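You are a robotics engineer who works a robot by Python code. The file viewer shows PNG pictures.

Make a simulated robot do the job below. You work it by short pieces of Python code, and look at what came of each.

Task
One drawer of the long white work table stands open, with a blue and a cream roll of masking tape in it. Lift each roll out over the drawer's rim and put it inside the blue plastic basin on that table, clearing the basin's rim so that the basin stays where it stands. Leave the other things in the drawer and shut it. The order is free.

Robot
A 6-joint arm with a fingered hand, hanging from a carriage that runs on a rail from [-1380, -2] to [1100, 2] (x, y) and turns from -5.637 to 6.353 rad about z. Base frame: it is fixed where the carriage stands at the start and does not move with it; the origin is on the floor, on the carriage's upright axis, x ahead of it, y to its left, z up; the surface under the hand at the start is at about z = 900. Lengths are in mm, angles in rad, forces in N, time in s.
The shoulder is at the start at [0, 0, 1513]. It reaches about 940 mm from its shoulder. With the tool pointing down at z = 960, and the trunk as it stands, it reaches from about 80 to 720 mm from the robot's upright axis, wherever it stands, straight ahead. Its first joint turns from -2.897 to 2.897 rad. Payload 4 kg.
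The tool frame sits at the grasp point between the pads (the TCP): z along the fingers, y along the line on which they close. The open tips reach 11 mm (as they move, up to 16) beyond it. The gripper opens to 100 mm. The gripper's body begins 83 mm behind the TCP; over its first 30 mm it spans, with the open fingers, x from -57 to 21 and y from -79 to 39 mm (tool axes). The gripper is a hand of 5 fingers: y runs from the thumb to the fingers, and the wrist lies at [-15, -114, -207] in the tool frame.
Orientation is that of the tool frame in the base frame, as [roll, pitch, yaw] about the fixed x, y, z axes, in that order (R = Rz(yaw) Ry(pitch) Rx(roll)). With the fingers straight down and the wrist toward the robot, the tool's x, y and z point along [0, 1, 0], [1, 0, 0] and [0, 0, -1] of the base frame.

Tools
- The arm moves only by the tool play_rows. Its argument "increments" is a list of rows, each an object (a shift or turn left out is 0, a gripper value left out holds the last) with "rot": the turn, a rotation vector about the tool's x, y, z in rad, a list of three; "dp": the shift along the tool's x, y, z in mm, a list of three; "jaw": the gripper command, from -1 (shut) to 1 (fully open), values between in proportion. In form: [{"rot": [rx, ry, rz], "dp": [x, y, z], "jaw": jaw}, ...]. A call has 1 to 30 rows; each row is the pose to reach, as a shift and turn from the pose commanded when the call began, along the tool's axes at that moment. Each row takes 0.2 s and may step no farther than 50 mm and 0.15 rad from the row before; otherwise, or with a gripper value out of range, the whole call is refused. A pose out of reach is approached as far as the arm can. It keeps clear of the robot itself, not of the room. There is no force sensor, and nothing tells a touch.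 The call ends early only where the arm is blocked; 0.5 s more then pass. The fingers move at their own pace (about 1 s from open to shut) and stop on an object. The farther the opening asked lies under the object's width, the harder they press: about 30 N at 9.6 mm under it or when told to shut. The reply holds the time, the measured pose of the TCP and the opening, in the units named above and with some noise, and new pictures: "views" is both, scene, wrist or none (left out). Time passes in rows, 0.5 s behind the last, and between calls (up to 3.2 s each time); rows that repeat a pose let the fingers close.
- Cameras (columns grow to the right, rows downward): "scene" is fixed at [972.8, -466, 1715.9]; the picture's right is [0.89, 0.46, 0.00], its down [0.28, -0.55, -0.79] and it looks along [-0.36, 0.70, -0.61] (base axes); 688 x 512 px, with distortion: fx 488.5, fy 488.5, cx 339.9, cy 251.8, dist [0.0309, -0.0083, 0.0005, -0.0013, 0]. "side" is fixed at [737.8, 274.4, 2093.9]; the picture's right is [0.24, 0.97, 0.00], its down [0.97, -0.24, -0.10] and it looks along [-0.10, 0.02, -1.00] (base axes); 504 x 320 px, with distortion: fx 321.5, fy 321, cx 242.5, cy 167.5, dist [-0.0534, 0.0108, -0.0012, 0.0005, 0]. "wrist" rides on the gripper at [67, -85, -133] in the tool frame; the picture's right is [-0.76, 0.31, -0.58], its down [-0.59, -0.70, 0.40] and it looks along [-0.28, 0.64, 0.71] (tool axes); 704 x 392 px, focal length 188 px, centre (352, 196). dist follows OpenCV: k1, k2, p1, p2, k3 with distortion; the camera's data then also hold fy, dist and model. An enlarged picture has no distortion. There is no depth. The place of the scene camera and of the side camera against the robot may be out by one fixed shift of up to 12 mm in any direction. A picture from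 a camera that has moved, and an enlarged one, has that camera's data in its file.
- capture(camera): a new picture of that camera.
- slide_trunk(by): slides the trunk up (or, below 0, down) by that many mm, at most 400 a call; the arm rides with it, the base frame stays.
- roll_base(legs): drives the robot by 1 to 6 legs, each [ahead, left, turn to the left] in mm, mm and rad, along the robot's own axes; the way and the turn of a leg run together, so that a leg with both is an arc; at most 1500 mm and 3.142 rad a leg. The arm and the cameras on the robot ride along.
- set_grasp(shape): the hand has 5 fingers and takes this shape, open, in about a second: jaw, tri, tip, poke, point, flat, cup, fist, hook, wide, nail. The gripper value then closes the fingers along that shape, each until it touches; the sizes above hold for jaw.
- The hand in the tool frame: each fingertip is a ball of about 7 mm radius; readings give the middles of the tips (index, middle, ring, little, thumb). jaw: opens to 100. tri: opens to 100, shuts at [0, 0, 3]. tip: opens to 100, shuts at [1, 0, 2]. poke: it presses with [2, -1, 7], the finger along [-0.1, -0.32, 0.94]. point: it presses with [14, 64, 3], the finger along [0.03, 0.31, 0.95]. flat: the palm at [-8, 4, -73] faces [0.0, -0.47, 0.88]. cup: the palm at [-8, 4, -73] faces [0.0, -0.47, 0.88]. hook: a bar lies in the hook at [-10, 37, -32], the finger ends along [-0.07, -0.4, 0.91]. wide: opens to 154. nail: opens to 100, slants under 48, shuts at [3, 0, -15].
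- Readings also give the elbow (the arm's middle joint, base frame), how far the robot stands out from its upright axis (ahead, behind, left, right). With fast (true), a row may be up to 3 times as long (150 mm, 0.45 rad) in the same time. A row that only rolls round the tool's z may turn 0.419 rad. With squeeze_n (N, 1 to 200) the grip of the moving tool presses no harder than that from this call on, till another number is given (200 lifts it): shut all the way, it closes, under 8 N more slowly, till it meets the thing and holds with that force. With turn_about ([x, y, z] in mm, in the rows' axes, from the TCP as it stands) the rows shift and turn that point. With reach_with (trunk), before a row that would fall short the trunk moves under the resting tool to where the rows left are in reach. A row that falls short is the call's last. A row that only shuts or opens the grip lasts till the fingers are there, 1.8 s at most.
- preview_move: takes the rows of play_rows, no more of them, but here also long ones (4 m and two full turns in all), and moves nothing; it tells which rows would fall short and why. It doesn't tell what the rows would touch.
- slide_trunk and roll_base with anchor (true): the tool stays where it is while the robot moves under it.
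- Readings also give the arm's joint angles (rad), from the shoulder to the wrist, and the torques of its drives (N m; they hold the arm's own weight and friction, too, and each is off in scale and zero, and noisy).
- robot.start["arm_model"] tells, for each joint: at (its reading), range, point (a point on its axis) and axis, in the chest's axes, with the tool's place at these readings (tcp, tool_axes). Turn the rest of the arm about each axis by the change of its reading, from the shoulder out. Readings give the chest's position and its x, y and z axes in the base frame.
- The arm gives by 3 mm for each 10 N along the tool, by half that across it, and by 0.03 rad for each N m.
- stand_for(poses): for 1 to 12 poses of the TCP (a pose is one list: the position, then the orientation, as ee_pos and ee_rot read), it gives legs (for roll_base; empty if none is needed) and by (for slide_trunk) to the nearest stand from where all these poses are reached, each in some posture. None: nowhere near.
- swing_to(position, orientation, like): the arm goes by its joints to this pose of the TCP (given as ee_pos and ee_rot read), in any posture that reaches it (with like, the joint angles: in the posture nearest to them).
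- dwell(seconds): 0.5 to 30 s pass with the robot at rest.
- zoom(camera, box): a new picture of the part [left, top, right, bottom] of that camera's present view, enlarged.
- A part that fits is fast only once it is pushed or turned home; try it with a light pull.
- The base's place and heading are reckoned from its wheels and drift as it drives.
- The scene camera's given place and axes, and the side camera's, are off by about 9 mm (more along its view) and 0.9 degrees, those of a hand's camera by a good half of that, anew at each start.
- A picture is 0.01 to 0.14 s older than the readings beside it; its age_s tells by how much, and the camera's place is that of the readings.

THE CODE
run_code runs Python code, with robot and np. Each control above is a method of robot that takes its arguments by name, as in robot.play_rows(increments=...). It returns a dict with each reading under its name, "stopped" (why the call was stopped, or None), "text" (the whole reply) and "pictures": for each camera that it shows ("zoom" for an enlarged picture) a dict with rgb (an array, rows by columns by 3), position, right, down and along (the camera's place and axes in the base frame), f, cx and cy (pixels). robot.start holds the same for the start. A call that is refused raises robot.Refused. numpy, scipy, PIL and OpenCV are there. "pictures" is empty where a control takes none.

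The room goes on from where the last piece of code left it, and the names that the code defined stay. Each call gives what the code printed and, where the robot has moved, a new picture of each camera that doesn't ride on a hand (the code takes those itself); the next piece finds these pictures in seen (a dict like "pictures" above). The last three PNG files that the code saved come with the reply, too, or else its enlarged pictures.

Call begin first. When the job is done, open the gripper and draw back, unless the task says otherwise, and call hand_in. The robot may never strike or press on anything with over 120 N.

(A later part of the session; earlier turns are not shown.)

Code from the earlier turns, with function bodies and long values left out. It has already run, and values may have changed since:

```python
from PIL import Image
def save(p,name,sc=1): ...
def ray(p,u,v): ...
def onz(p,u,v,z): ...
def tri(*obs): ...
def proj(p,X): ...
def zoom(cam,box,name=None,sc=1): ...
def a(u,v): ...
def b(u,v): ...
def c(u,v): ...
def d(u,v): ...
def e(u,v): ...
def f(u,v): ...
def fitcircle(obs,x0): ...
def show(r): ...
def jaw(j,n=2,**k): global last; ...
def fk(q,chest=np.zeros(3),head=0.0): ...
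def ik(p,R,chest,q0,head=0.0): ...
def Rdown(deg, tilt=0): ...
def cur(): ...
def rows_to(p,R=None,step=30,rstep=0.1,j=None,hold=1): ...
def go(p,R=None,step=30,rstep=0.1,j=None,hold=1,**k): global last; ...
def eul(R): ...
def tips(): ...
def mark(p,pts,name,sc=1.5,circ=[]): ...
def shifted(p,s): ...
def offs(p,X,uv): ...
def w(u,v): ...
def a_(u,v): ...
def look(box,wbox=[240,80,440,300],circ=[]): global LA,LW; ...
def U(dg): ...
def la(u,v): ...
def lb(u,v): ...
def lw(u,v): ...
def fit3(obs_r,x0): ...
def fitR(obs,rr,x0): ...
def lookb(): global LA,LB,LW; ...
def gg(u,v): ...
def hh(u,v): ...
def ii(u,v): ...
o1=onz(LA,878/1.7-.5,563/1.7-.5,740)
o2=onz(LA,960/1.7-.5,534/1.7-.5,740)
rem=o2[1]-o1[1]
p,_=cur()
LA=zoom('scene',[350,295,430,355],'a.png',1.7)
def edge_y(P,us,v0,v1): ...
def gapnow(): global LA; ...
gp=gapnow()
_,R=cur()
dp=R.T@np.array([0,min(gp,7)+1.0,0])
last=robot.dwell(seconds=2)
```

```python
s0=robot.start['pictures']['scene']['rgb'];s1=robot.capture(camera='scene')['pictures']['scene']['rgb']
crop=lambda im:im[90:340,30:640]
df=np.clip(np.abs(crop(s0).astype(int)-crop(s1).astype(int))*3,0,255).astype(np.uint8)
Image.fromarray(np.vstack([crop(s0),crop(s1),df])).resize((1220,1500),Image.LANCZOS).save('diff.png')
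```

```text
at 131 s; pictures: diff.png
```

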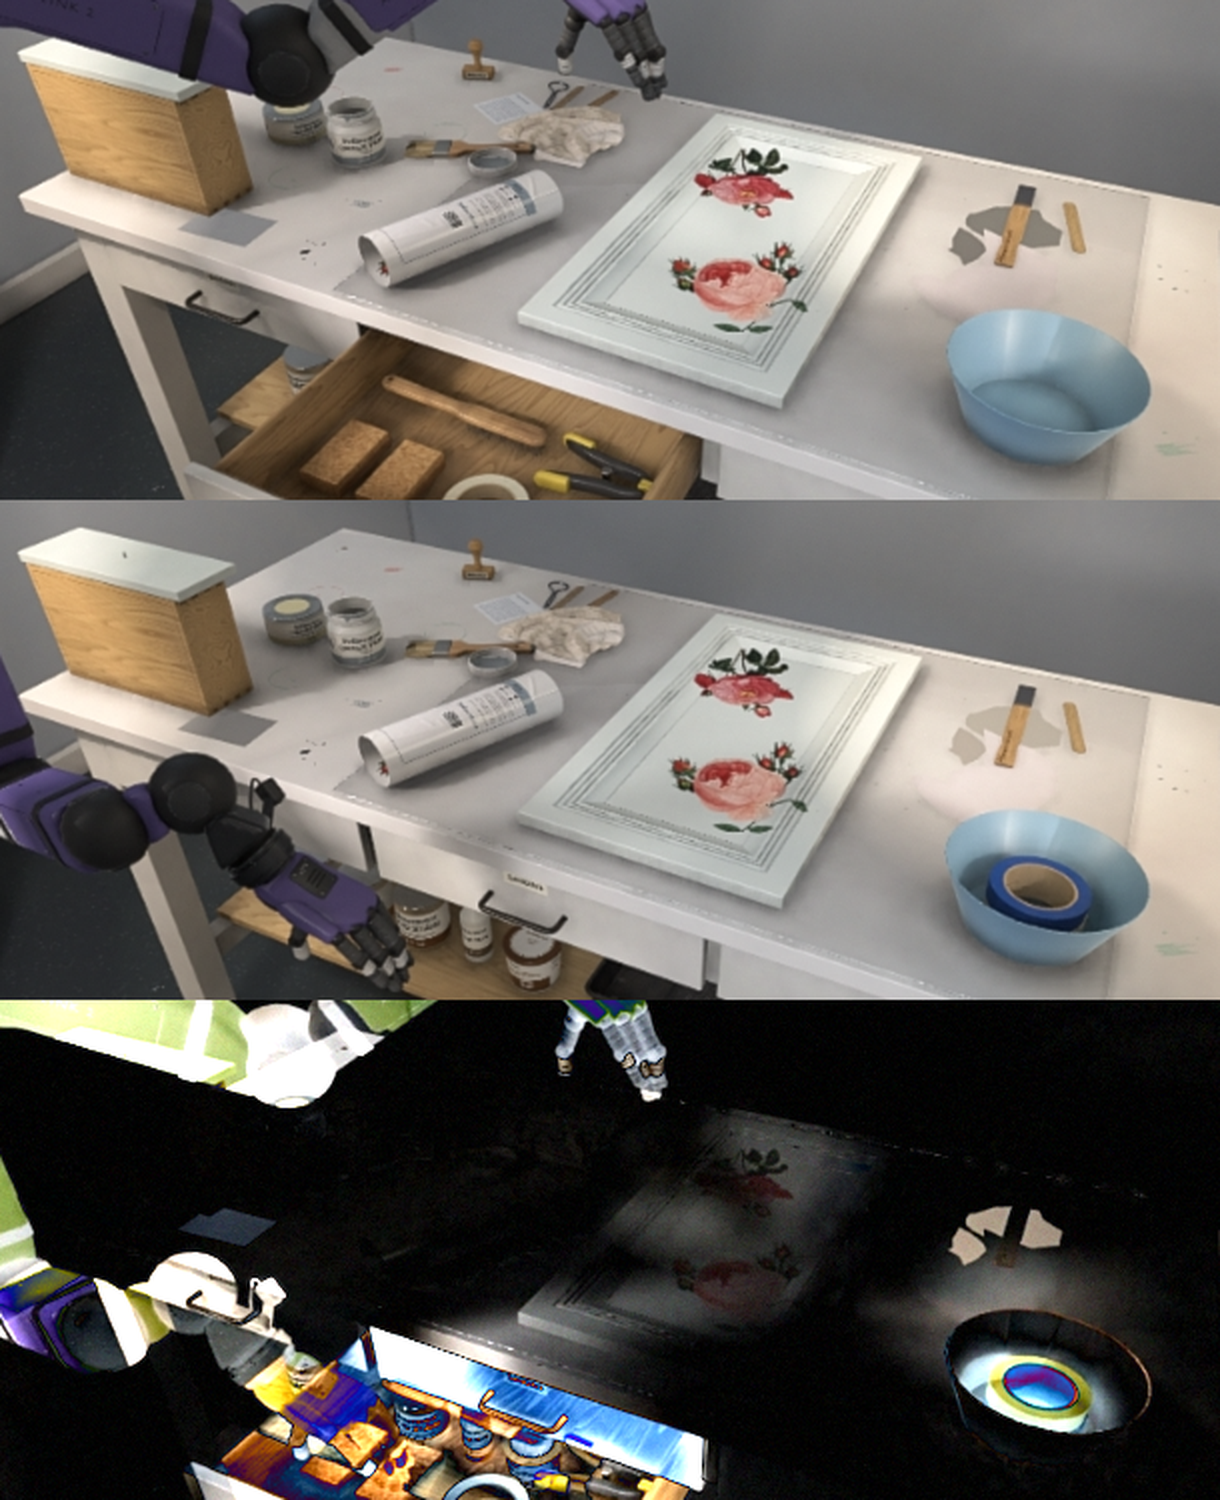

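Request:
hand_in()

```text
Handed in.
```

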